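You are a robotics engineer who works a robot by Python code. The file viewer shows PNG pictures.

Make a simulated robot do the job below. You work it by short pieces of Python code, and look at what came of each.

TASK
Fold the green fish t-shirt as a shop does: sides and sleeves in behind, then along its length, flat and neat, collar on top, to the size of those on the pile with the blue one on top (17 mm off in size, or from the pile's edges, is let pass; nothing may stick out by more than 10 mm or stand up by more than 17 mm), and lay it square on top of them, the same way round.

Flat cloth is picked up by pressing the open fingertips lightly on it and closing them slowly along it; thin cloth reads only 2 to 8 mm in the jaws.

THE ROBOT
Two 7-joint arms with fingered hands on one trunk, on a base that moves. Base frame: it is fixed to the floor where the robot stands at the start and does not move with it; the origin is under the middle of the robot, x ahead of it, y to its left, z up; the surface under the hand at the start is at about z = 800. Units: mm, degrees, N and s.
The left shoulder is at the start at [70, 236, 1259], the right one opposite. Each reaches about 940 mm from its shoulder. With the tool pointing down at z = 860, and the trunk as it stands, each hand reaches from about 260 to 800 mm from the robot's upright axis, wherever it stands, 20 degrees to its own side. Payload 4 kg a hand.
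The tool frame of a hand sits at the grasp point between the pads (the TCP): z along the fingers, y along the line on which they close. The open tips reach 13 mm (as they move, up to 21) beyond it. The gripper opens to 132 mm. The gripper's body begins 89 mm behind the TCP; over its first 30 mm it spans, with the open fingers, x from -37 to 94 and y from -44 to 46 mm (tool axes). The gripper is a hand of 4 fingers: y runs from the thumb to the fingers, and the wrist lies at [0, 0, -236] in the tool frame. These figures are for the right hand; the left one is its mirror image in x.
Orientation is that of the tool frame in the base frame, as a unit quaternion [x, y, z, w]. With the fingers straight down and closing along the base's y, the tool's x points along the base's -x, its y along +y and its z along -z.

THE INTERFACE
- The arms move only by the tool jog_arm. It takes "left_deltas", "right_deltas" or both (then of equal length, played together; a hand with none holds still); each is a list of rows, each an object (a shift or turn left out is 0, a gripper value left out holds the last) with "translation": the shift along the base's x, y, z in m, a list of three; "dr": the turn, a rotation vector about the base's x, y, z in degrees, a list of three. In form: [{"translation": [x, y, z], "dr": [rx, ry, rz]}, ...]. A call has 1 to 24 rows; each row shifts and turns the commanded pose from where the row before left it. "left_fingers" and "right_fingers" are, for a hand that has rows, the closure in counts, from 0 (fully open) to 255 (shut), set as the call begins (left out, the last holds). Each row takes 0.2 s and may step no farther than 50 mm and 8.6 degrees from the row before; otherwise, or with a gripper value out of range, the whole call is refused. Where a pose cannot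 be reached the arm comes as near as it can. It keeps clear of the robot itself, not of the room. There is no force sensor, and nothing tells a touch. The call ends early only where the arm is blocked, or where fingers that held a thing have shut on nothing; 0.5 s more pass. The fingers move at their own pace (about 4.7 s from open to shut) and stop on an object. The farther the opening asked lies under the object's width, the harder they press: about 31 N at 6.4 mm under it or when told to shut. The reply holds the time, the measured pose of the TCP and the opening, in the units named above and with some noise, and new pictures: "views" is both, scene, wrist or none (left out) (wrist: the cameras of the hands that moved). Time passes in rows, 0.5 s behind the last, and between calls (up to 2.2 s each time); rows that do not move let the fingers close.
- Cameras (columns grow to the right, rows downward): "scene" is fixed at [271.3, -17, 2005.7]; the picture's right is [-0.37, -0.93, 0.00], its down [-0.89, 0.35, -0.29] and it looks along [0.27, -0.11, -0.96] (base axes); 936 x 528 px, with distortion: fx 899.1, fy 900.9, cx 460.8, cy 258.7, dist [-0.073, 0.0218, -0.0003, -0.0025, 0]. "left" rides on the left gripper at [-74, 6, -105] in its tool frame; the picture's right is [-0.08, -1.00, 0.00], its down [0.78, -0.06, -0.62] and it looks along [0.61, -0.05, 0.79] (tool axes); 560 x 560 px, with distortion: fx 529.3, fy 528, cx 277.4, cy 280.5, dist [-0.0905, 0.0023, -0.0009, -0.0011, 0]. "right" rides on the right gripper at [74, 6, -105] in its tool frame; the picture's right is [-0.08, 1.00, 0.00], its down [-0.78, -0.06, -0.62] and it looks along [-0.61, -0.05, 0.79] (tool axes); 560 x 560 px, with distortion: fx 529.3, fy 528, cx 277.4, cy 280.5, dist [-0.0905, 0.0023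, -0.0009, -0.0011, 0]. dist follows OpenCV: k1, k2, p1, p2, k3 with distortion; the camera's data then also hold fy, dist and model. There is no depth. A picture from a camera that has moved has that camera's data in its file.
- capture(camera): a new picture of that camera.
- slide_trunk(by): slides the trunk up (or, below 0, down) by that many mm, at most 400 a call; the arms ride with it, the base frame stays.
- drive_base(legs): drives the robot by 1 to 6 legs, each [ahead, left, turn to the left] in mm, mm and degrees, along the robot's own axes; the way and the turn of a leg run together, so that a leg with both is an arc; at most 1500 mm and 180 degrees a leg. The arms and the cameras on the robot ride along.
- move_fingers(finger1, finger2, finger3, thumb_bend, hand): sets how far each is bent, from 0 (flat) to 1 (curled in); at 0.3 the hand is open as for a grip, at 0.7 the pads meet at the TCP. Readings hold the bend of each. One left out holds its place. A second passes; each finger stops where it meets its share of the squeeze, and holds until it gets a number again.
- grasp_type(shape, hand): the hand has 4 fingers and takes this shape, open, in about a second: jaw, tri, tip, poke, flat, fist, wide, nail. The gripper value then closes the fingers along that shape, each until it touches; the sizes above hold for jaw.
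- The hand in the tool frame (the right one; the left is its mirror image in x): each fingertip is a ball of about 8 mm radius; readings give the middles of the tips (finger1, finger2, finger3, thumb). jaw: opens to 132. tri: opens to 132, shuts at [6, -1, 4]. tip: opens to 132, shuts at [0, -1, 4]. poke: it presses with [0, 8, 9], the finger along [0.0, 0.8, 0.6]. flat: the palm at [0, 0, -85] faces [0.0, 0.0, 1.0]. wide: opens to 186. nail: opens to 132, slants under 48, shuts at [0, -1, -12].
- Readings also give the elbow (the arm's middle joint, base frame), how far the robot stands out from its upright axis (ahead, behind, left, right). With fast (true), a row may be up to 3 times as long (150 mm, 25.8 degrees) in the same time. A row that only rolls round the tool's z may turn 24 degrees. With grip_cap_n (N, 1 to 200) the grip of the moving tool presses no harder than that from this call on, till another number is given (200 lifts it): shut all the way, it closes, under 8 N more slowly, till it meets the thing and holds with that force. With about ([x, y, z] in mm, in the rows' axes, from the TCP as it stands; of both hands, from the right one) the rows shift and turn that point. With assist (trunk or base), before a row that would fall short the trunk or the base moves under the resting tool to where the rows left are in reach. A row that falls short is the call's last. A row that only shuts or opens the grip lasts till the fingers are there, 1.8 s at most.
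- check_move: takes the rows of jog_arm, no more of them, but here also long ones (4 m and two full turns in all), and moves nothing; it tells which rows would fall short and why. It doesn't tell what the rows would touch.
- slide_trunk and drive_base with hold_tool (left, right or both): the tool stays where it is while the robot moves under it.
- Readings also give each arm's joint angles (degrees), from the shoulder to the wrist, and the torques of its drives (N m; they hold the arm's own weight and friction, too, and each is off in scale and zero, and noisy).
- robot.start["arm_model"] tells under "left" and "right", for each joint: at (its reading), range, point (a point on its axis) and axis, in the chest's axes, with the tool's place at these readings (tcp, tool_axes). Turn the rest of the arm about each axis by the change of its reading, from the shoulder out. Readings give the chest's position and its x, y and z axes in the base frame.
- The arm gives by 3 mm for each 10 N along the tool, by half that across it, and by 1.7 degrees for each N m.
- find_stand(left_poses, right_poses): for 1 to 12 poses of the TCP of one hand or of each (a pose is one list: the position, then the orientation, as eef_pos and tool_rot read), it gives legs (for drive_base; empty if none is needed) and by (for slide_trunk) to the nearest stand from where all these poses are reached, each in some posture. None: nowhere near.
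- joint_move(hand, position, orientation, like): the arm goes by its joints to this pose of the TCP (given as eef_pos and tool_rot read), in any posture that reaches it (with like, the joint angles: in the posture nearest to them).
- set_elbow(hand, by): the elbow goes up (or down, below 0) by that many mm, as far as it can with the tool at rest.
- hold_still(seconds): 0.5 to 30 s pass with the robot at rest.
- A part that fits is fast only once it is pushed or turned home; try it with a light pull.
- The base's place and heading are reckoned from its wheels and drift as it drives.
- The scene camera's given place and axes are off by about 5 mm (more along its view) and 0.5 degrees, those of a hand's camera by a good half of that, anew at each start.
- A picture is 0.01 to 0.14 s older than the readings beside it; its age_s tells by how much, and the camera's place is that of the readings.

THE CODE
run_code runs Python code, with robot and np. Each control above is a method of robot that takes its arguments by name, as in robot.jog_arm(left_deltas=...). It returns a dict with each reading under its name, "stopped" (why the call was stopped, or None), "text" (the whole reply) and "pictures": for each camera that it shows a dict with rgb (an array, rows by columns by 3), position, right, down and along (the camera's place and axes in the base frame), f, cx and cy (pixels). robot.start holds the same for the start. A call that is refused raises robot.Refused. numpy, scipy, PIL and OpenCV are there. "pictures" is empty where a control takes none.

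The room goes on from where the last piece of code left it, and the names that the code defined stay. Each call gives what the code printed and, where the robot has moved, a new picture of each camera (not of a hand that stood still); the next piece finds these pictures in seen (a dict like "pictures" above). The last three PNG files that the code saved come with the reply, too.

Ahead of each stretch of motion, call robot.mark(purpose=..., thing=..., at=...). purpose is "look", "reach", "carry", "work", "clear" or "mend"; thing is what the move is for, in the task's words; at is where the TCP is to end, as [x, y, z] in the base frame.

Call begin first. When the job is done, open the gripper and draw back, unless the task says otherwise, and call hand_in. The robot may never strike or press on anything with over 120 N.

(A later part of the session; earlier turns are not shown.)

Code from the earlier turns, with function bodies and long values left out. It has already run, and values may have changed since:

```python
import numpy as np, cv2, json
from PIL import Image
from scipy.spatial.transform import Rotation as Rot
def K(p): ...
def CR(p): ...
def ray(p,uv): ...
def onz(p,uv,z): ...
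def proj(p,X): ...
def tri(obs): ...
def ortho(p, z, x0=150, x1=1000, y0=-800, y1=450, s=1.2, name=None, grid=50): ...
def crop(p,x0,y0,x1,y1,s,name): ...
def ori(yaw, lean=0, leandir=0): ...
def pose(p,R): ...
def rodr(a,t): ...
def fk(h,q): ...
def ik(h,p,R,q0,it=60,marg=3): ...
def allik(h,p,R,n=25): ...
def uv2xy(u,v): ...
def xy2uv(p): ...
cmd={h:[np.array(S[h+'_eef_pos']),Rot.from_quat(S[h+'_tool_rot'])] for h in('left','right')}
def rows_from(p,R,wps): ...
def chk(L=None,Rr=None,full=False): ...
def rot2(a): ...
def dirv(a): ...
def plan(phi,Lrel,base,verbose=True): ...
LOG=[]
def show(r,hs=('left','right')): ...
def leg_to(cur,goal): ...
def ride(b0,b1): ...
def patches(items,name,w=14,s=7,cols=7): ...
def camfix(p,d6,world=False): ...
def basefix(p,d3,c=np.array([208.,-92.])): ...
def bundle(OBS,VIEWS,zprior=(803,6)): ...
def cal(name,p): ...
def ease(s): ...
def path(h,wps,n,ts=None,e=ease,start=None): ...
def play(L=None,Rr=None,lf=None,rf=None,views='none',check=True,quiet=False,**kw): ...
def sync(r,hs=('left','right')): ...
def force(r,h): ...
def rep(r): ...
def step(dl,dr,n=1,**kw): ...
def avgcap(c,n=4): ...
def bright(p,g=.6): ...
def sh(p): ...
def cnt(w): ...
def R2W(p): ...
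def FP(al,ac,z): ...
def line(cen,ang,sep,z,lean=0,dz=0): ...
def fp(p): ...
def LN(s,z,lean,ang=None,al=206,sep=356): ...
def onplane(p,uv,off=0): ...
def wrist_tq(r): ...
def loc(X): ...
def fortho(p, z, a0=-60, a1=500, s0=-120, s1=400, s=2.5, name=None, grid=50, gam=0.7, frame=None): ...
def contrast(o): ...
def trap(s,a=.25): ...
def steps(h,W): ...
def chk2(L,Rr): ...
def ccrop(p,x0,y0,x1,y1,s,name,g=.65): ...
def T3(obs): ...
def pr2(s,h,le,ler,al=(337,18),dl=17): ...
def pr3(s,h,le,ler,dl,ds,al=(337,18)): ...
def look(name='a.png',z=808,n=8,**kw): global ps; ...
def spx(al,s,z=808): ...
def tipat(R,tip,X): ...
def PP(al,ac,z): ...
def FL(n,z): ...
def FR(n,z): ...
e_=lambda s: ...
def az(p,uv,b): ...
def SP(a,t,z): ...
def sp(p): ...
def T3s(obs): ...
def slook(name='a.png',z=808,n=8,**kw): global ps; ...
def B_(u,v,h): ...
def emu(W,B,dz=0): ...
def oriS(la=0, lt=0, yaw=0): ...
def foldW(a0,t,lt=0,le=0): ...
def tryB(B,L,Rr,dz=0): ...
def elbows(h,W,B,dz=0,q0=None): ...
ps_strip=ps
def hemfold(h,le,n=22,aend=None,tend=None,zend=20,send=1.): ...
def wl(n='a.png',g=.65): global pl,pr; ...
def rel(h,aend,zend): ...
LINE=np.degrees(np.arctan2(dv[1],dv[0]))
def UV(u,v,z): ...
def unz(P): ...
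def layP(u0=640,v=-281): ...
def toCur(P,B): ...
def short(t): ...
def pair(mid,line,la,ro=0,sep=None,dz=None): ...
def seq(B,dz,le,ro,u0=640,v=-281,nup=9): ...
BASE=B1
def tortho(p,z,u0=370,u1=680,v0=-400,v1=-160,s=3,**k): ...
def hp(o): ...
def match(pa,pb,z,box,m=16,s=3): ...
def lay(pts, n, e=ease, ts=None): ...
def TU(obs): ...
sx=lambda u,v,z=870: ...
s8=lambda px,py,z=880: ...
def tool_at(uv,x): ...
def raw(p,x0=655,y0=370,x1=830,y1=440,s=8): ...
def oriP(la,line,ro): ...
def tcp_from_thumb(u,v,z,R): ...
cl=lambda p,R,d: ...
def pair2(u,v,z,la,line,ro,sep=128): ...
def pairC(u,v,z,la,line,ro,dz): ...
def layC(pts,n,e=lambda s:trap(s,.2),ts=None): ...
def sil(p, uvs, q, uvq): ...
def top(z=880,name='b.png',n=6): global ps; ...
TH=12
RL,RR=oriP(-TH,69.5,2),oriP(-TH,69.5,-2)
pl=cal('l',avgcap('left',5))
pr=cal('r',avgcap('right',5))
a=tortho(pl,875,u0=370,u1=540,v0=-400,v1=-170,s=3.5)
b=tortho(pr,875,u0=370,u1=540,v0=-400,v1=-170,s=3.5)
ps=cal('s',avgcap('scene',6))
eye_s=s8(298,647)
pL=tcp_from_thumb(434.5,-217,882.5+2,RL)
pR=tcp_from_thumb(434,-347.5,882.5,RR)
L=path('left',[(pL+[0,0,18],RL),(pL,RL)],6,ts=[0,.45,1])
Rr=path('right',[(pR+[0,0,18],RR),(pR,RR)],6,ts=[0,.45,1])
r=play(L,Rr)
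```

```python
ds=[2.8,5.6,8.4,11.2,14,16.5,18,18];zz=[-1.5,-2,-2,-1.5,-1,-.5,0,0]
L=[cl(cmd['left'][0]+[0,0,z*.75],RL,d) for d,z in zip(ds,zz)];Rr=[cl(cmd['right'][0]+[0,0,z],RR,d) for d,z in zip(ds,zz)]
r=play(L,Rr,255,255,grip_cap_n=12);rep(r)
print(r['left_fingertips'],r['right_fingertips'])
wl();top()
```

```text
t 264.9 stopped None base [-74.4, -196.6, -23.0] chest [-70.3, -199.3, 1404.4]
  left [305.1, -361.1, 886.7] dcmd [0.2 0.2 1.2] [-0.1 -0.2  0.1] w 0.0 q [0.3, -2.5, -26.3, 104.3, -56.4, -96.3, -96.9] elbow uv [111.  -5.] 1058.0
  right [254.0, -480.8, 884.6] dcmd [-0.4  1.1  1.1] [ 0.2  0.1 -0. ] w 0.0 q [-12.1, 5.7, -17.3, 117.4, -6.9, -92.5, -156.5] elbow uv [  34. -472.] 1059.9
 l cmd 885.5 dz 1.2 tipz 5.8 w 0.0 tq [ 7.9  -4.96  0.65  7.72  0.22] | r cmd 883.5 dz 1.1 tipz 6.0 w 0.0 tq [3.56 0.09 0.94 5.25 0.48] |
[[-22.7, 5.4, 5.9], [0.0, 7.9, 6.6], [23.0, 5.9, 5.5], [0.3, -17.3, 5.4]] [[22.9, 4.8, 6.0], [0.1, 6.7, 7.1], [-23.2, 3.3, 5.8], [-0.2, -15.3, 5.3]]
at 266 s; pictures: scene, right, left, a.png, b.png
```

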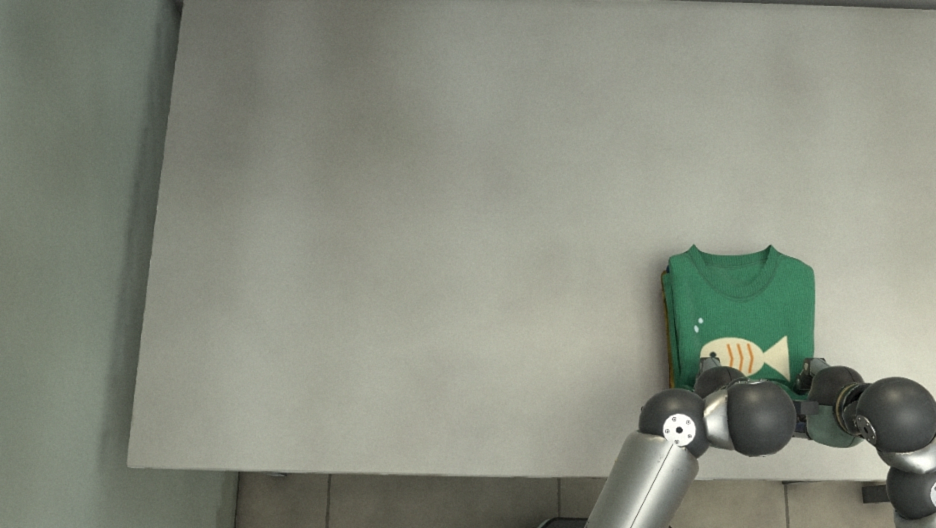

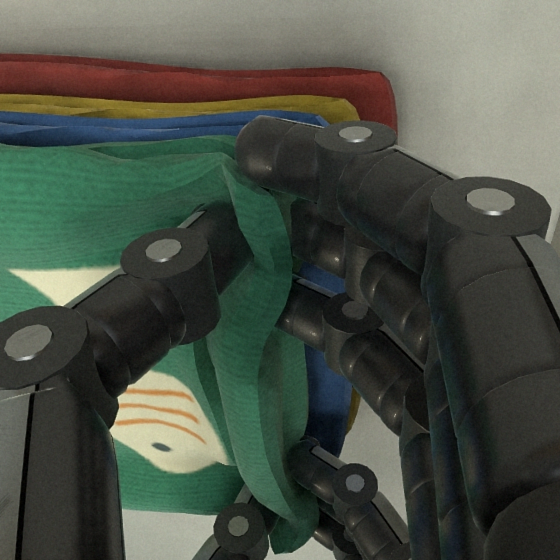

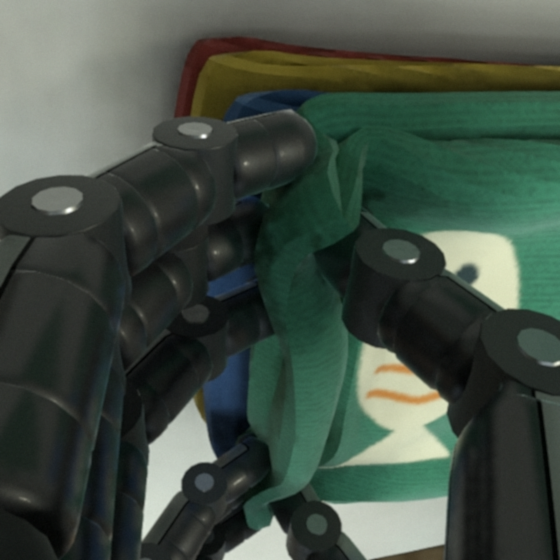

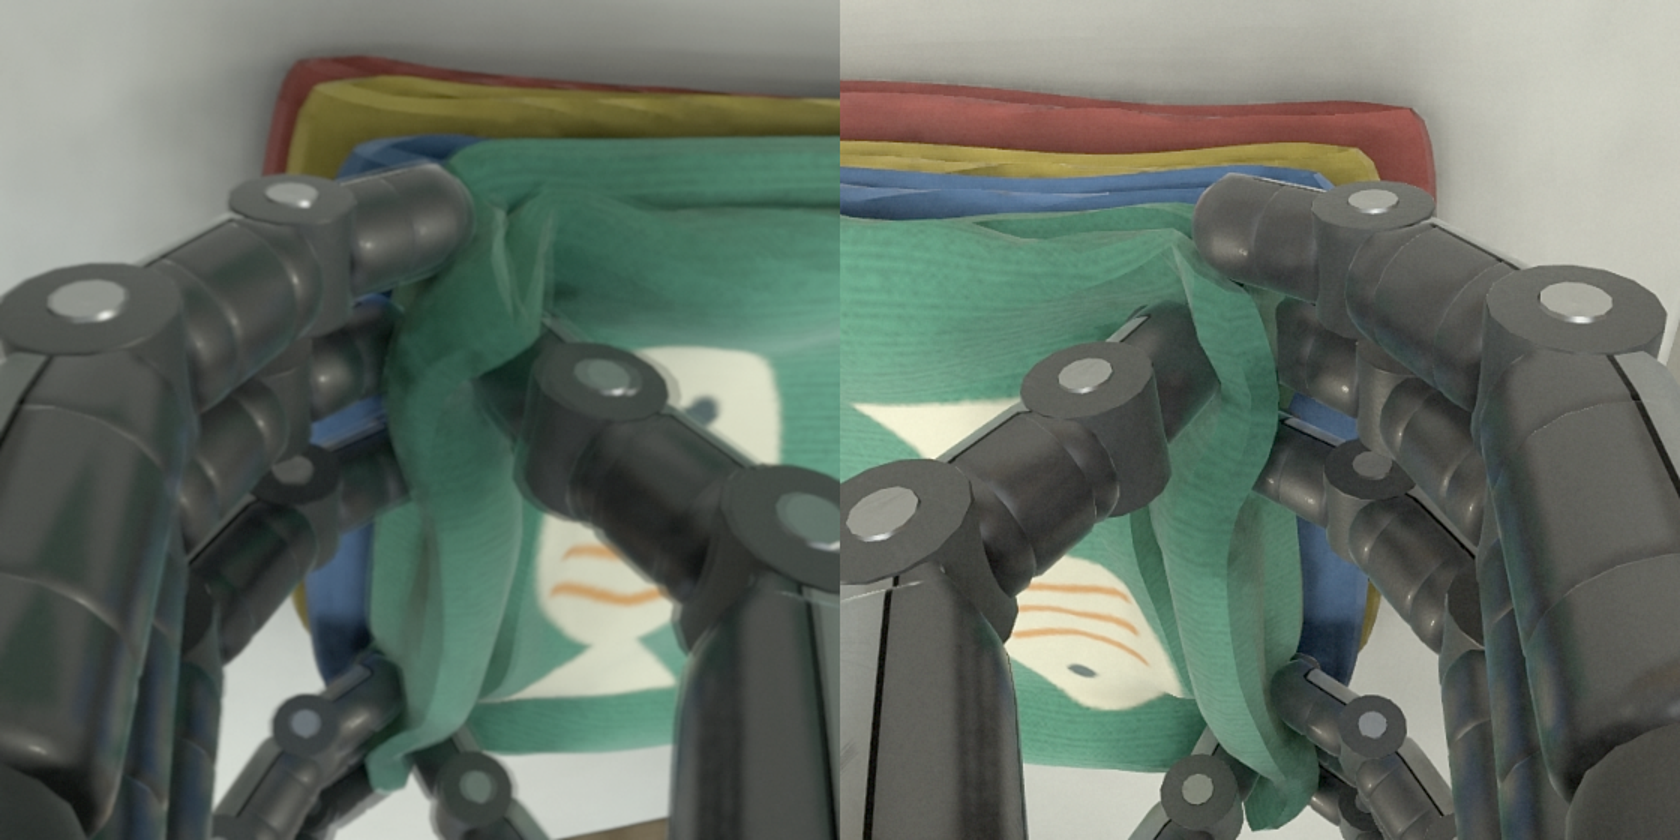

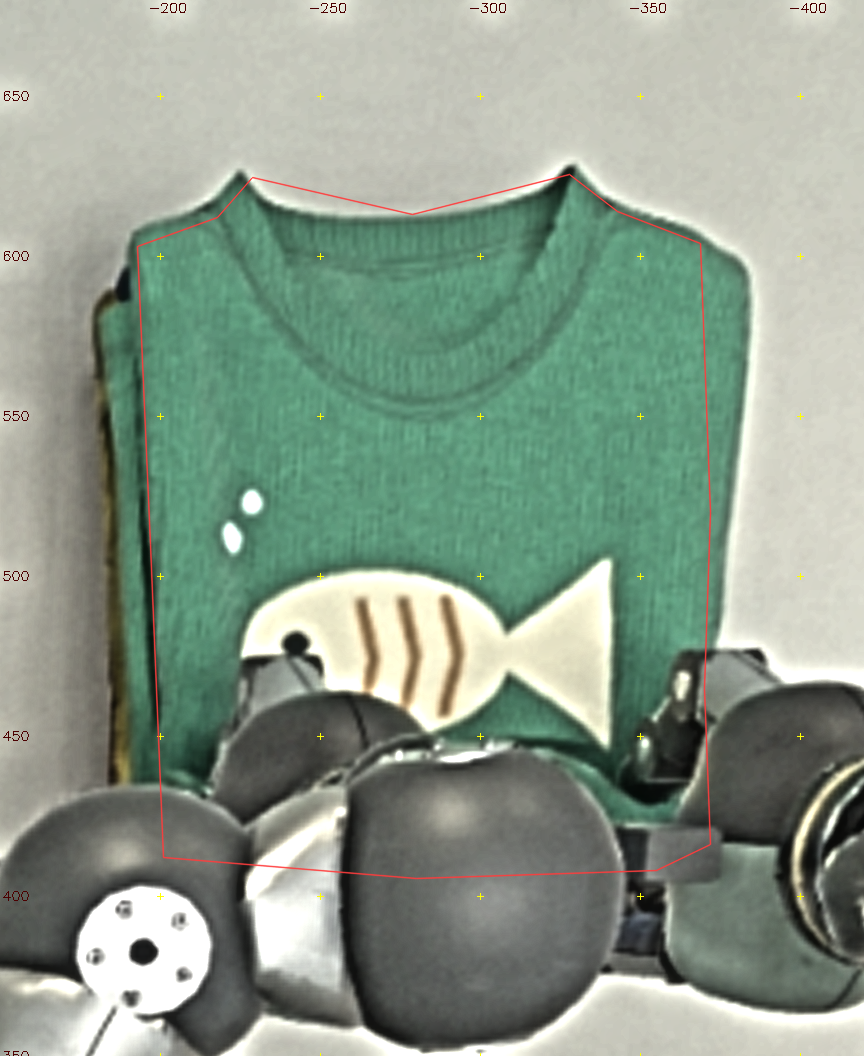

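```python
YO={'left':-4.5,'right':-4.3}
CLM={h:cmd[h][0]+cmd[h][1].apply([0,YO[h],4]) for h in cmd}
dv=CLM['left']-CLM['right'];SEP2=np.linalg.norm(dv[:2]);DZ2=dv[2];LN2=np.degrees(np.arctan2(dv[1],dv[0]));M2=(CLM['left']+CLM['right'])/2
print(SEP2,DZ2,LN2,xy2uv(M2),M2[2]);u_,v_=xy2uv(M2)
for lu,ro in((-19,3),(-25,3),(-30,3),(-25,4.5)):
    up=[(u_,v_,M2[2],-12,LN2,2,DZ2),(u_+1,v_,M2[2]+14,-13,LN2,2,DZ2),(462,-283,950,(lu-14)/2,68,ro,2),(530,-283,1025,lu,68,ro,2),(590,-283,1072,lu,68,ro,2),(640,-283,1080,lu,68,ro,2)]
    dn=[up[-1],(648,-283,1054,lu,68,ro,2),(638,-283,1029,lu,68,ro,2),(602,-283,1010,lu-1,68,ro,2),(557,-283,984,lu-3,68,ro,2),(520,-283,958,-34,68,ro,2),(480,-283,927,-40,68,ro,2),(445,-283,901,-50,68,ro,2),(420,-283,893,-65,68,ro,2)]
    a,b=layC(up,10);c,d=layC(dn,14);print(lu,ro,short(chk2(*layC(up,20)))[:250],'//',short(chk2(a+c,b+d))[:250])
```

```text
130.50554434920093 2.0415047787208778 67.19460474878115 [ 424.86066337 -282.42714342] 881.5077706214022
-19 3 every row is in reach // every row is in reach
-25 3 every row is in reach // every row is in reach
-30 3 every row is in reach // every row is in reach
-25 4.5 every row is in reach // every row is in reach
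at 266 s; pictures: scene
```

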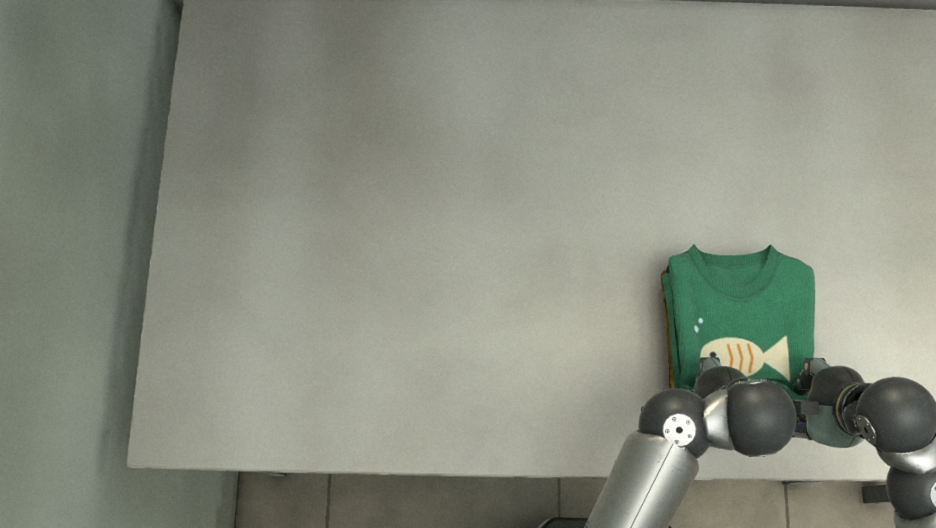

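```python
lu,ro,LN,VV=-21,3,69,-282.5
up=[(u_,v_,M2[2],-12,LN2,2,DZ2),(u_+1,v_,M2[2]+14,-13,LN2,2,DZ2),(462,VV,950,(lu-14)/2,68,ro,2),(530,VV,1025,lu,68.5,ro,2),(590,VV,1070,lu,LN,ro,2),(640,VV,1078,lu,LN,ro,2)]
dn=[up[-1],(648,VV,1054,lu,LN,ro,2),(638,VV,1029,lu,LN,ro,2),(602,VV,1010,lu-1,LN,ro,2),(557,VV,984,lu-4,LN,ro,2),(520,VV,958,-32,LN,ro,2),(480,VV,927,-40,LN,ro,2),(445,VV,901,-50,LN,ro,2)]
L,Rr=layC(up,19)
robot.mark(purpose='mend',thing='green fish t-shirt',at=L[-1][0].round().tolist())
r=play(L,Rr,views='both');print(r['left_fingertips'],r['right_fingertips'])
P_=r['pictures'];Image.fromarray(np.hstack([bright(P_['left'],.65)['rgb'],bright(P_['right'],.65)['rgb']])).save('c.png')
gap=[r[h+'_fingertips'][1][1]-r[h+'_fingertips'][3][1] for h in cmd];print(gap)
if min(gap)>19.5:
    L,Rr=layC(dn,24,e=lambda s:trap(s,.15))
    robot.mark(purpose='carry',thing='green fish t-shirt',at=UV(418,-218,892).round().tolist())
    r=play(L,Rr);print(r['left_fingertips'],r['right_fingertips'])
    wl();top()
```

```text
t 270.9 stopped None base [-74.3, -196.6, -23.0] chest [-67.0, -200.7, 1405.1]
  left [502.1, -443.2, 1081.3] dcmd [ 0.7 -0.4  0.2] [-0.1 -0.5  0.2] w 0.0 q [29.4, -10.0, -22.4, 94.6, -14.6, -104.7, -138.9] elbow uv [273. -49.] 1123.0
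  right [454.4, -565.3, 1078.9] dcmd [-0.2 -0.2 -0.3] [ 0.3  0.3 -0.1] w 0.0 q [24.9, -7.0, -5.7, 102.5, -12.0, -107.6, -165.4] elbow uv [ 251. -402.] 1106.0
[[-22.5, 1.7, 3.9], [0.0, 7.9, 6.6], [22.8, 1.9, 4.0], [0.0, -14.0, 4.4]] [[23.1, 0.4, 2.9], [-0.4, 8.1, 8.0], [-22.6, 1.4, 4.7], [0.2, -13.9, 4.1]]
[21.9, 22.0]
t 276.6 stopped None base [-74.4, -196.6, -23.0] chest [-68.8, -200.4, 1405.1]
  left [320.8, -368.5, 901.1] dcmd [-0.1 -0.4 -0. ] [ 0.   0.  -0.1] w 0.0 q [64.5, 12.8, -132.8, 110.6, 13.3, -89.2, -58.4] elbow uv [383.  76.] 1237.9
  right [273.7, -490.3, 898.9] dcmd [-0.4  0.1 -0.4] [0.1 0.4 0. ] w 0.0 q [21.3, 41.6, -95.7, 117.0, 66.9, -54.8, -152.6] elbow uv [ 176. -654.] 1143.0
[[-23.3, -1.4, 4.2], [0.0, 7.9, 6.6], [22.8, 1.9, 4.0], [-0.2, -13.2, 4.0]] [[23.4, -1.1, 2.7], [-0.4, 8.2, 6.4], [-22.6, 1.4, 4.7], [0.2, -13.9, 4.1]]
at 278 s; pictures: scene, right, left, c.png, a.png, b.png
```

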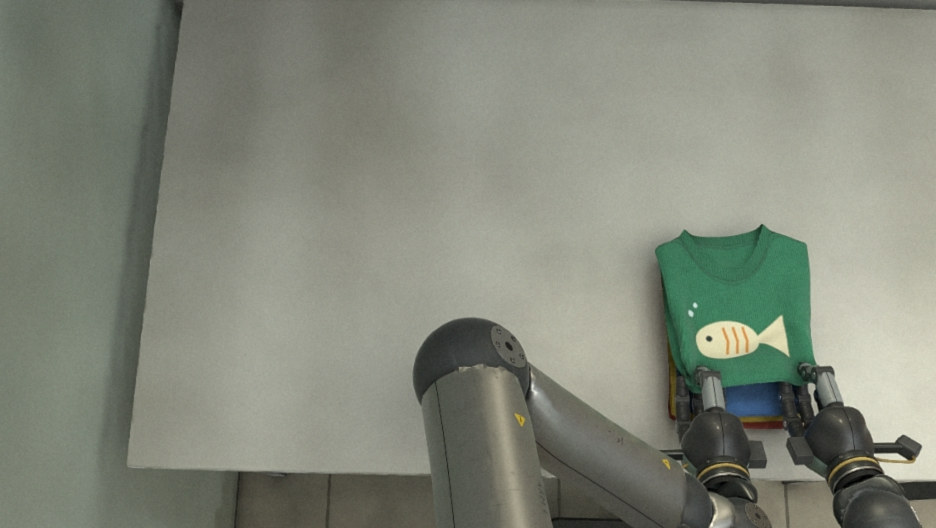

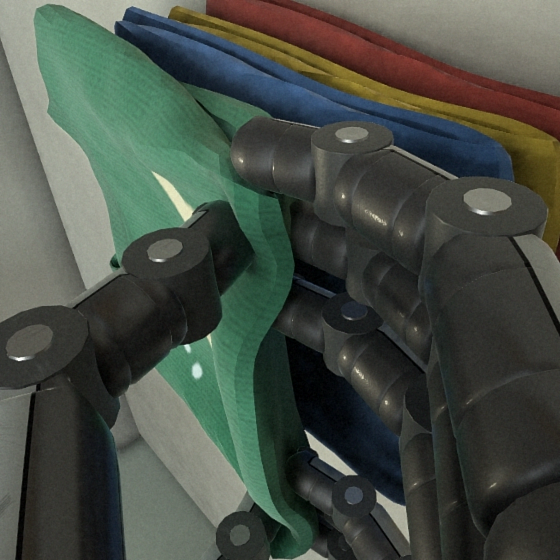

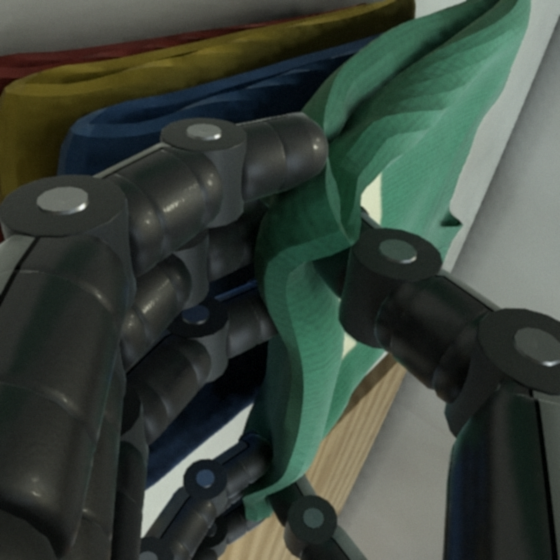

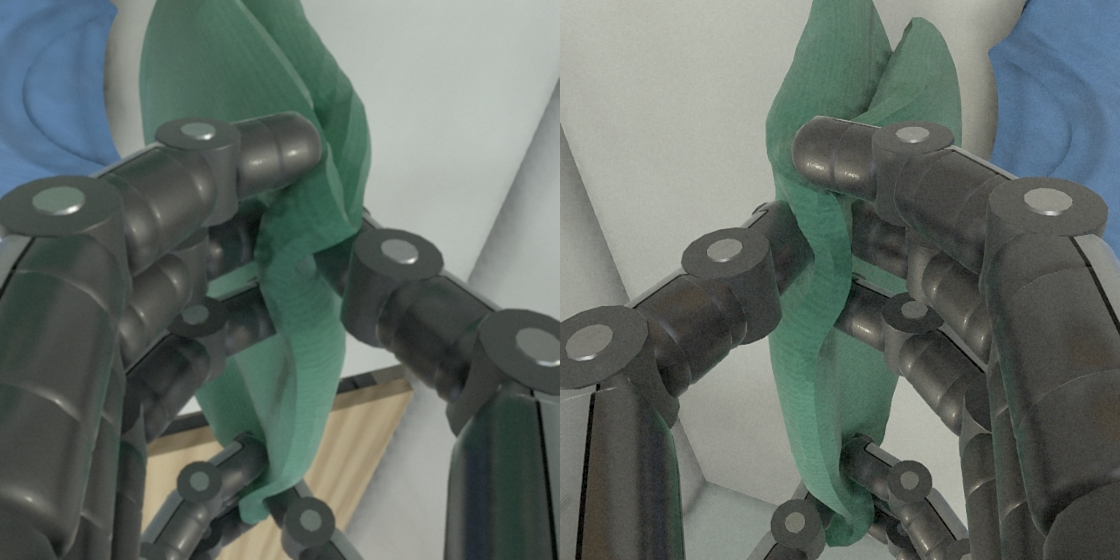

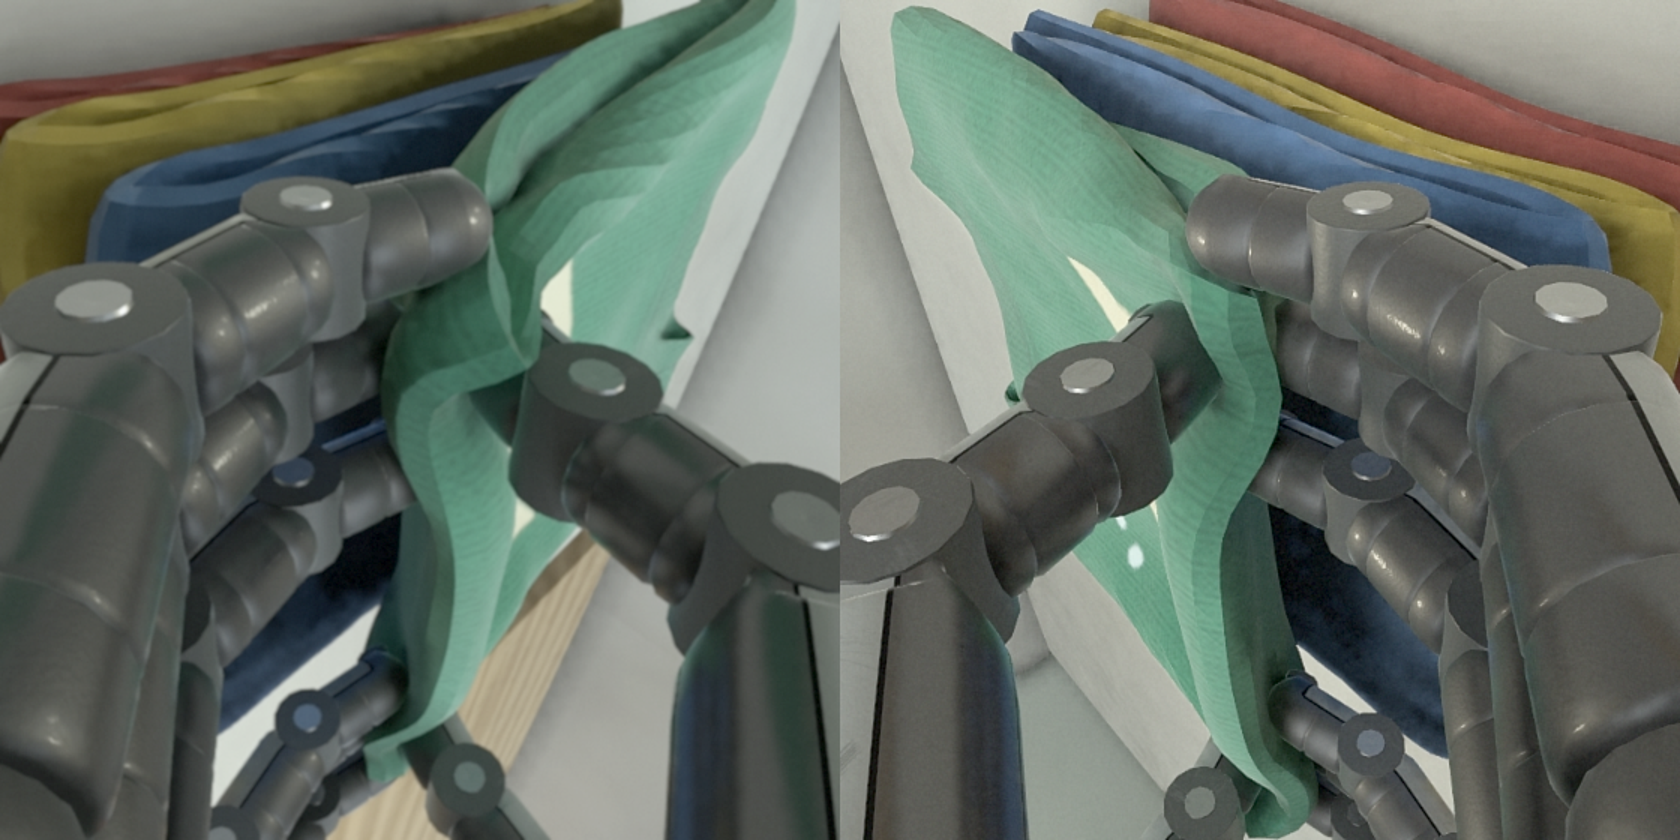

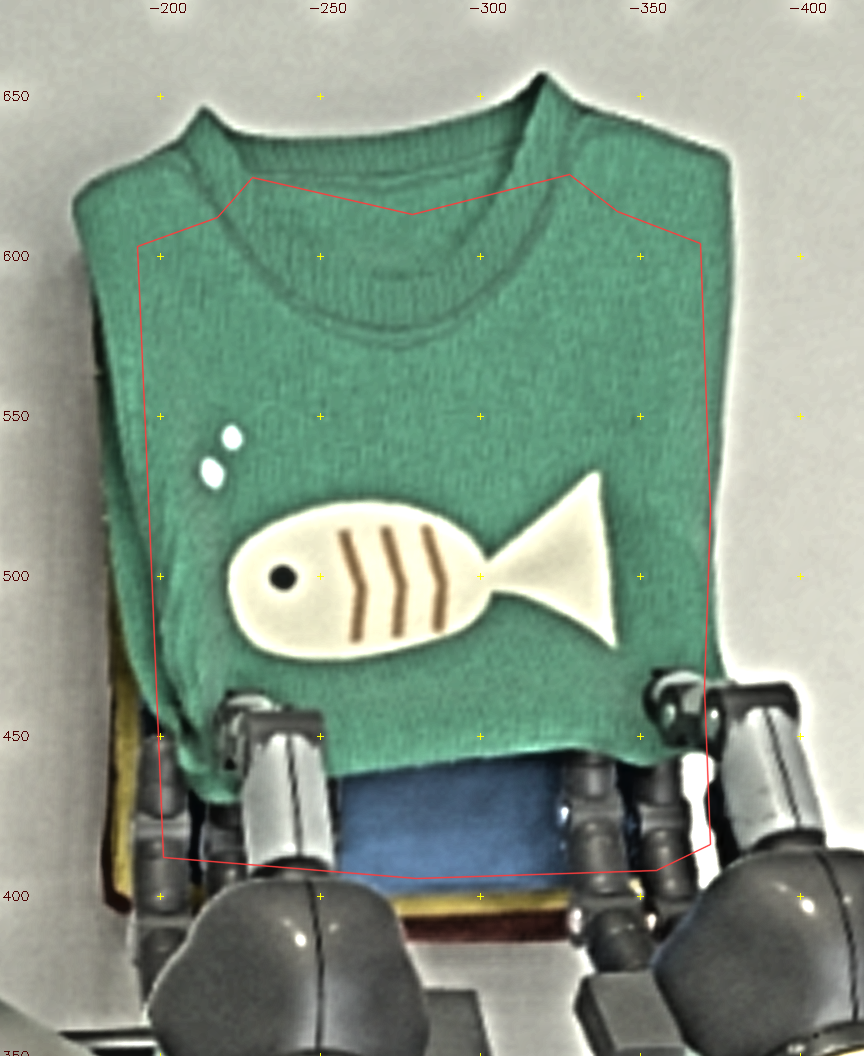

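```python
CUR=(445,VV,901,-50,LN,ro,2)
def emu2(P,B,dz): 
    a,b=P;return emu(a,B,dz),emu(b,B,dz)
def pts2(pts): return unz([pairC(*x) for x in pts])
ub,vb=xy2uv(BASE);print(ub,vb)
for WB,dz in(((170,10,0),0),((170,10,0),-75),((170,10,0),-150)):
    B=B_(*WB);u0=WB[0];v0=WB[1]
    lift=[(460,VV,950,-40,68,4,2),(465,VV+10,1010,-25,67.5,4,2),(455,VV+25,1060,-10,67.5,4,2),(425,VV+45,1090,5,67.5,4,2),(380,VV+60,1092,14,67.5,4,2),(330,vb,1092,18,67.5,4,2)]
    layd=[(u0+290,v0,1070,20,67.5,4,2),(u0+262,v0,1025,22,67.5,4,2),(u0+290,v0,980,24,67.5,4,2),(u0+340,v0,930,27,67.5,4,2),(u0+400,v0,875,32,67.5,4,2),(u0+450,v0,836,36,67.5,4,2),(u0+480,v0,845,36,67.5,4,2),(u0+470,v0,900,20,67.5,4,2),
          (u0+330,v0,900,0,67.5,4,2),(u0+275,v0,835,-10,67.5,3,2),(u0+370,v0,930,-5,67.5,4,2),(u0+460,v0,985,0,67.5,4,2),(u0+560,v0,905,0,67.5,4,2),(u0+650,v0,825,0,67.5,4,2),(u0+665,v0,818,-4,67.5,4,2)]
    a,b=pts2(lift);c,d=emu2(pts2(layd),B,dz)
    print(WB,dz,short(chk2(a+c,b+d))[:600])
```

```text
6.498925584136913 -210.10636345968163
(170, 10, 0) 0 left hand X: row 3, 4, 5, 6, 7, 8, 9, 10, 11, 12, 13, 14, 15, 18 (row 3: joint 6 at its end; short by 19.0 mm and 5.0 degrees; other posture) | right hand X: row 3, 4, 5, 6, 7, 8, 9, 10, 11, 12, 13, 14, 15, 18 (row 3: joint 6 at its end; short by 21.0 mm and 6.0 degrees; other posture)
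(170, 10, 0) -75 left hand X: row 3, 4, 5, 6, 7, 8, 9, 10, 11, 12, 13, 14, 15, 17, 18, 19 (row 3: joint 6 at its end; short by 19.0 mm and 5.0 degrees; other posture) | right hand X: row 3, 4, 5, 6, 7, 8, 9, 10, 11, 12, 13, 14, 15, 17, 18, 19 (row 3: joint 6 at its end; short by 21.0 mm and 6.0 degrees; other posture)
(170, 10, 0) -150 left hand X: row 3, 4, 5, 6, 7, 8, 9, 10, 11, 12, 13, 14, 15, 16, 17, 18, 19, 20 (row 3: joint 6 at its end; short by 19.0 mm and 5.0 degrees; other posture) | right hand X: row 3, 4, 5, 6, 7, 8, 9, 10, 11, 12, 13, 14, 15, 16, 17, 18, 19, 20 (row 3: joint 6 at its end; short by 21.0 mm and 6.0 degrees; other posture)
at 278 s; pictures: scene
```

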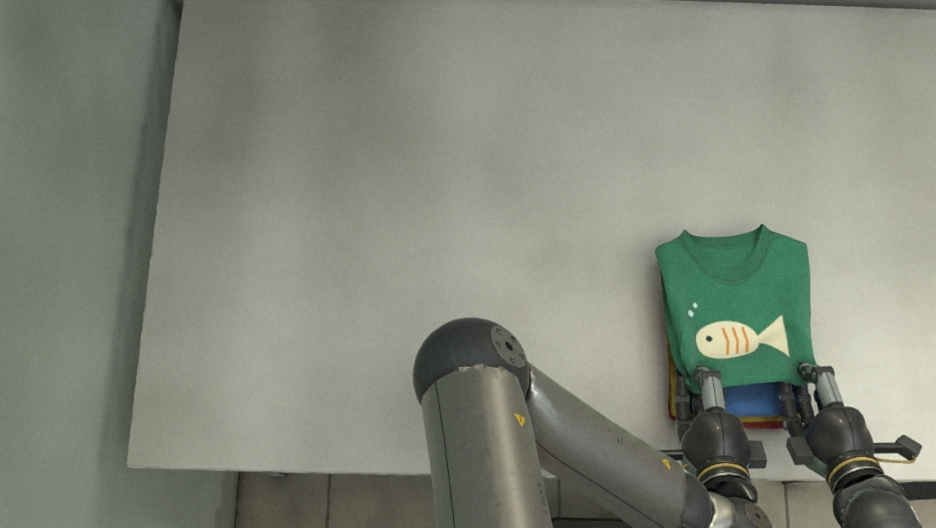

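```python
top(885,'b.png'); wl('a.png')
Image.fromarray(ps['rgb']).resize((1872,1056),Image.BICUBIC).save('c.png')
r=LOG[-1]
for h in ('left','right'):
    print(h, xy2uv(cmd[h][0]).round(1), cmd[h][0][2].round(1), r[h+'_gripper_width'], r[h+'_joint angles'], r[h+'_elbow'])
print(LINE)
```

```text
left [ 437.3 -217.3] 901.1 0.0 [64.5, 12.8, -132.8, 110.6, 13.3, -89.2, -58.4] [383.1, -75.9, 1237.9]
right [ 440.9 -348.1] 899.3 0.0 [21.3, 41.6, -95.7, 117.0, 66.9, -54.8, -152.6] [-88.1, -671.9, 1143.0]
16.797151614667776
at 278 s; pictures: b.png, a.png, c.png
```

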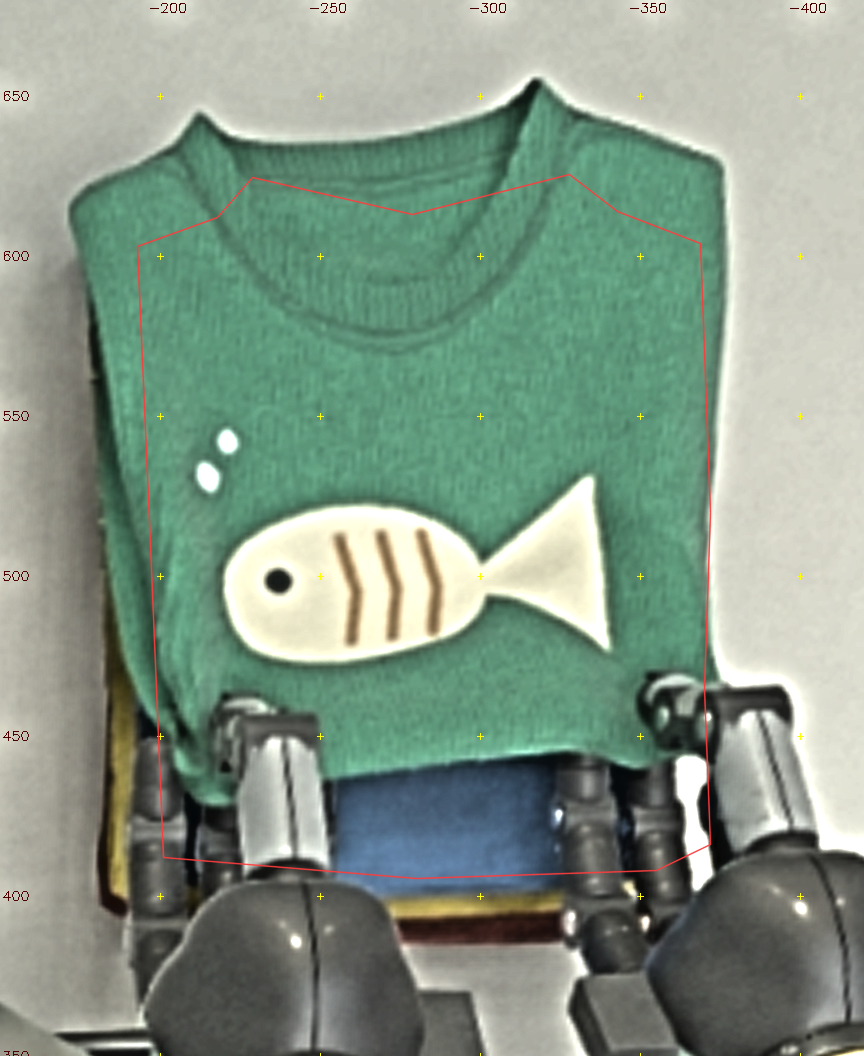

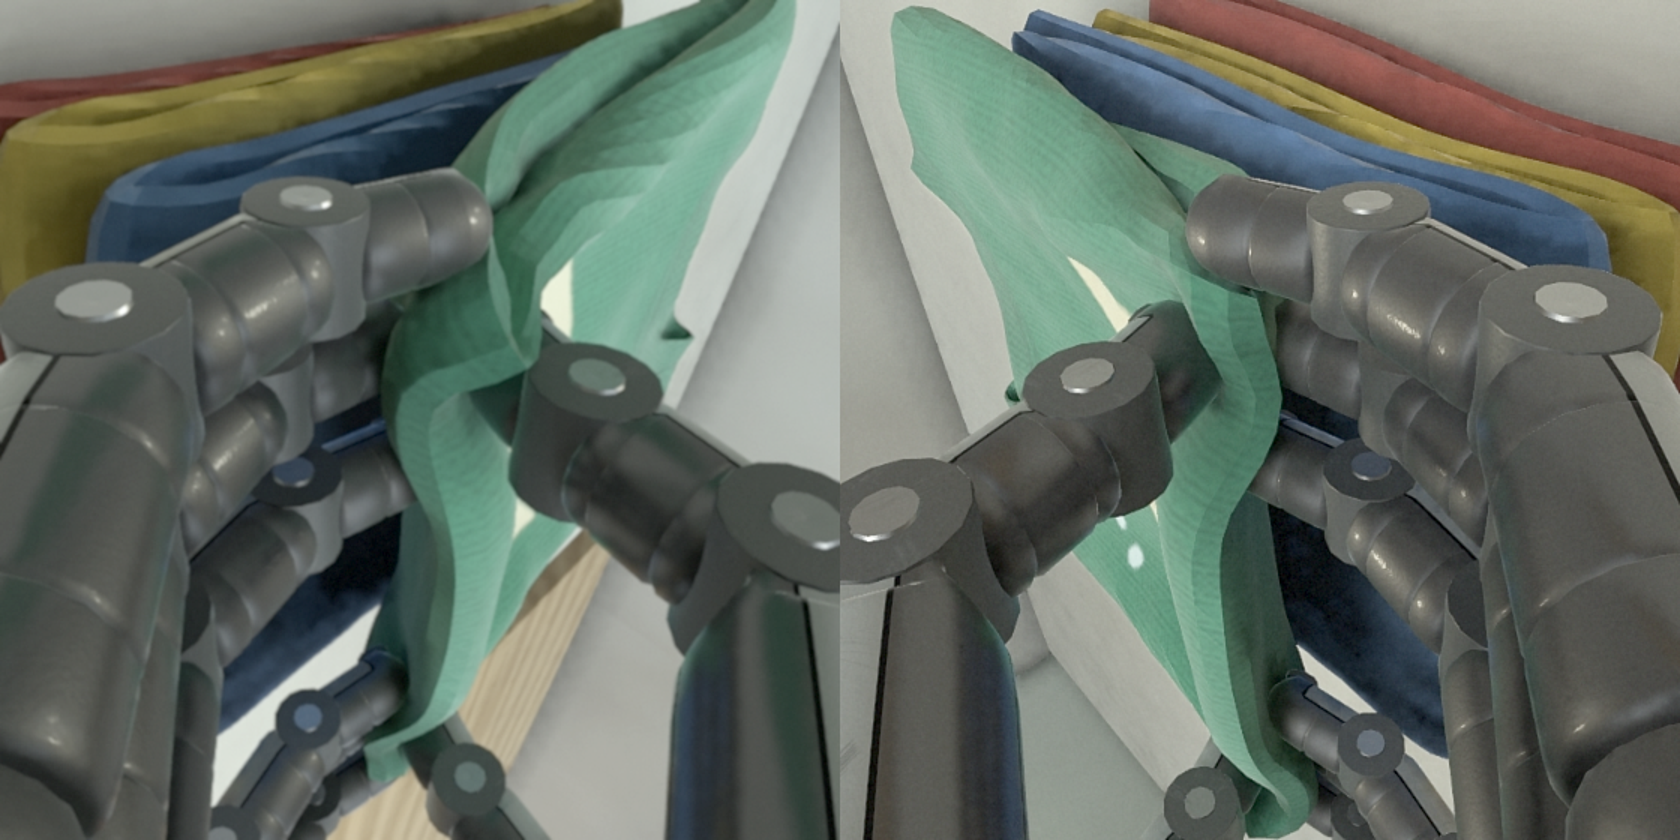

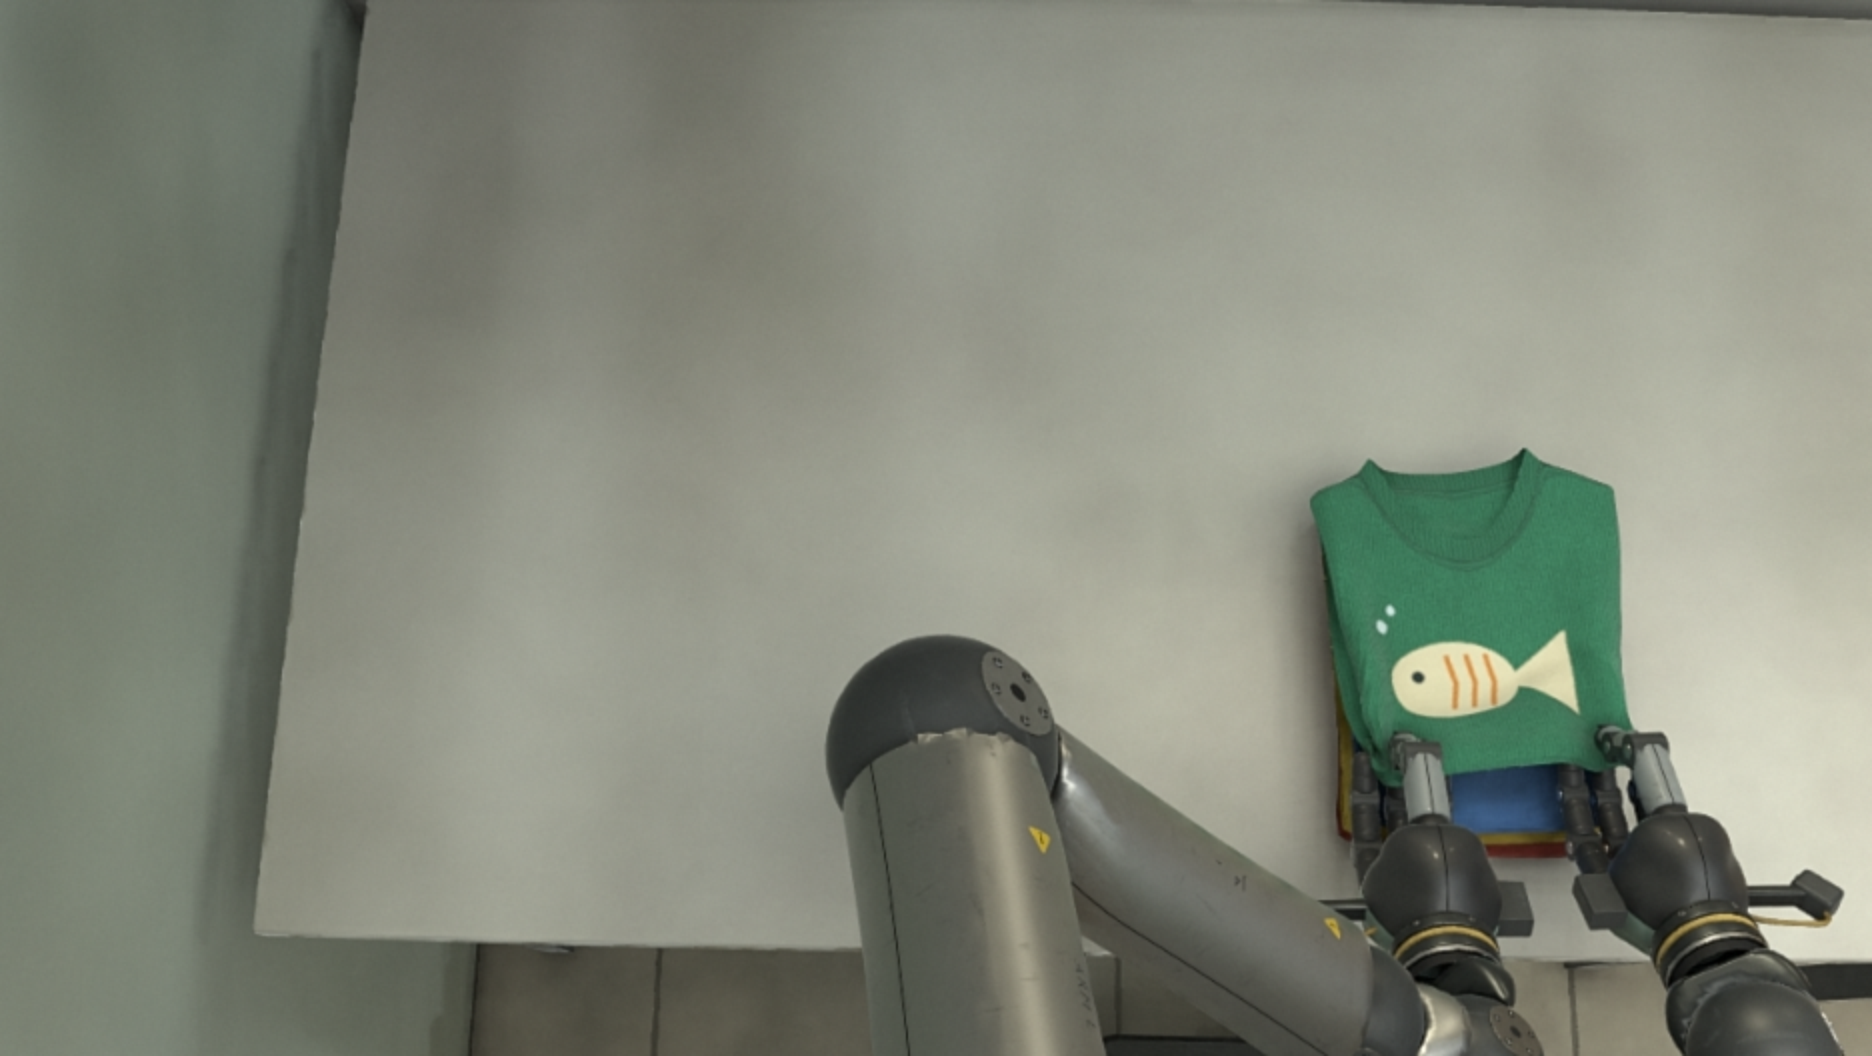

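```python
import os
ims=[]
for k in ['P7','P8','P9','P10','P11','P13','P14']:
    ims.append((k,globals()[k]['scene']['rgb']))
ims.append(('strip',ps_strip['rgb']))
rows=[]
for k,im in ims:
    a=np.ascontiguousarray(np.clip(im,0,255).astype(np.uint8)).copy();cv2.putText(a,k,(10,30),0,1,(255,0,0),2);rows.append(a)
Image.fromarray(np.vstack([np.hstack(rows[i:i+2]) for i in range(0,8,2)])).save('a.png')
Image.fromarray(contrast(tortho(cal('s',ps_strip),815,u0=380,u1=980,v0=-200,v1=350,s=2))).save('b.png')
print(os.listdir('pics')[:10],len(os.listdir('pics')))
```

```text
['294_right.json', '986_left.png', '784_left.json', '459_right.png', '1013_right.json', '1183_right.png', '001_scene.png', '308_scene.json', '1108_right.json', '909_right.json'] 1942
at 278 s; pictures: b.png
```

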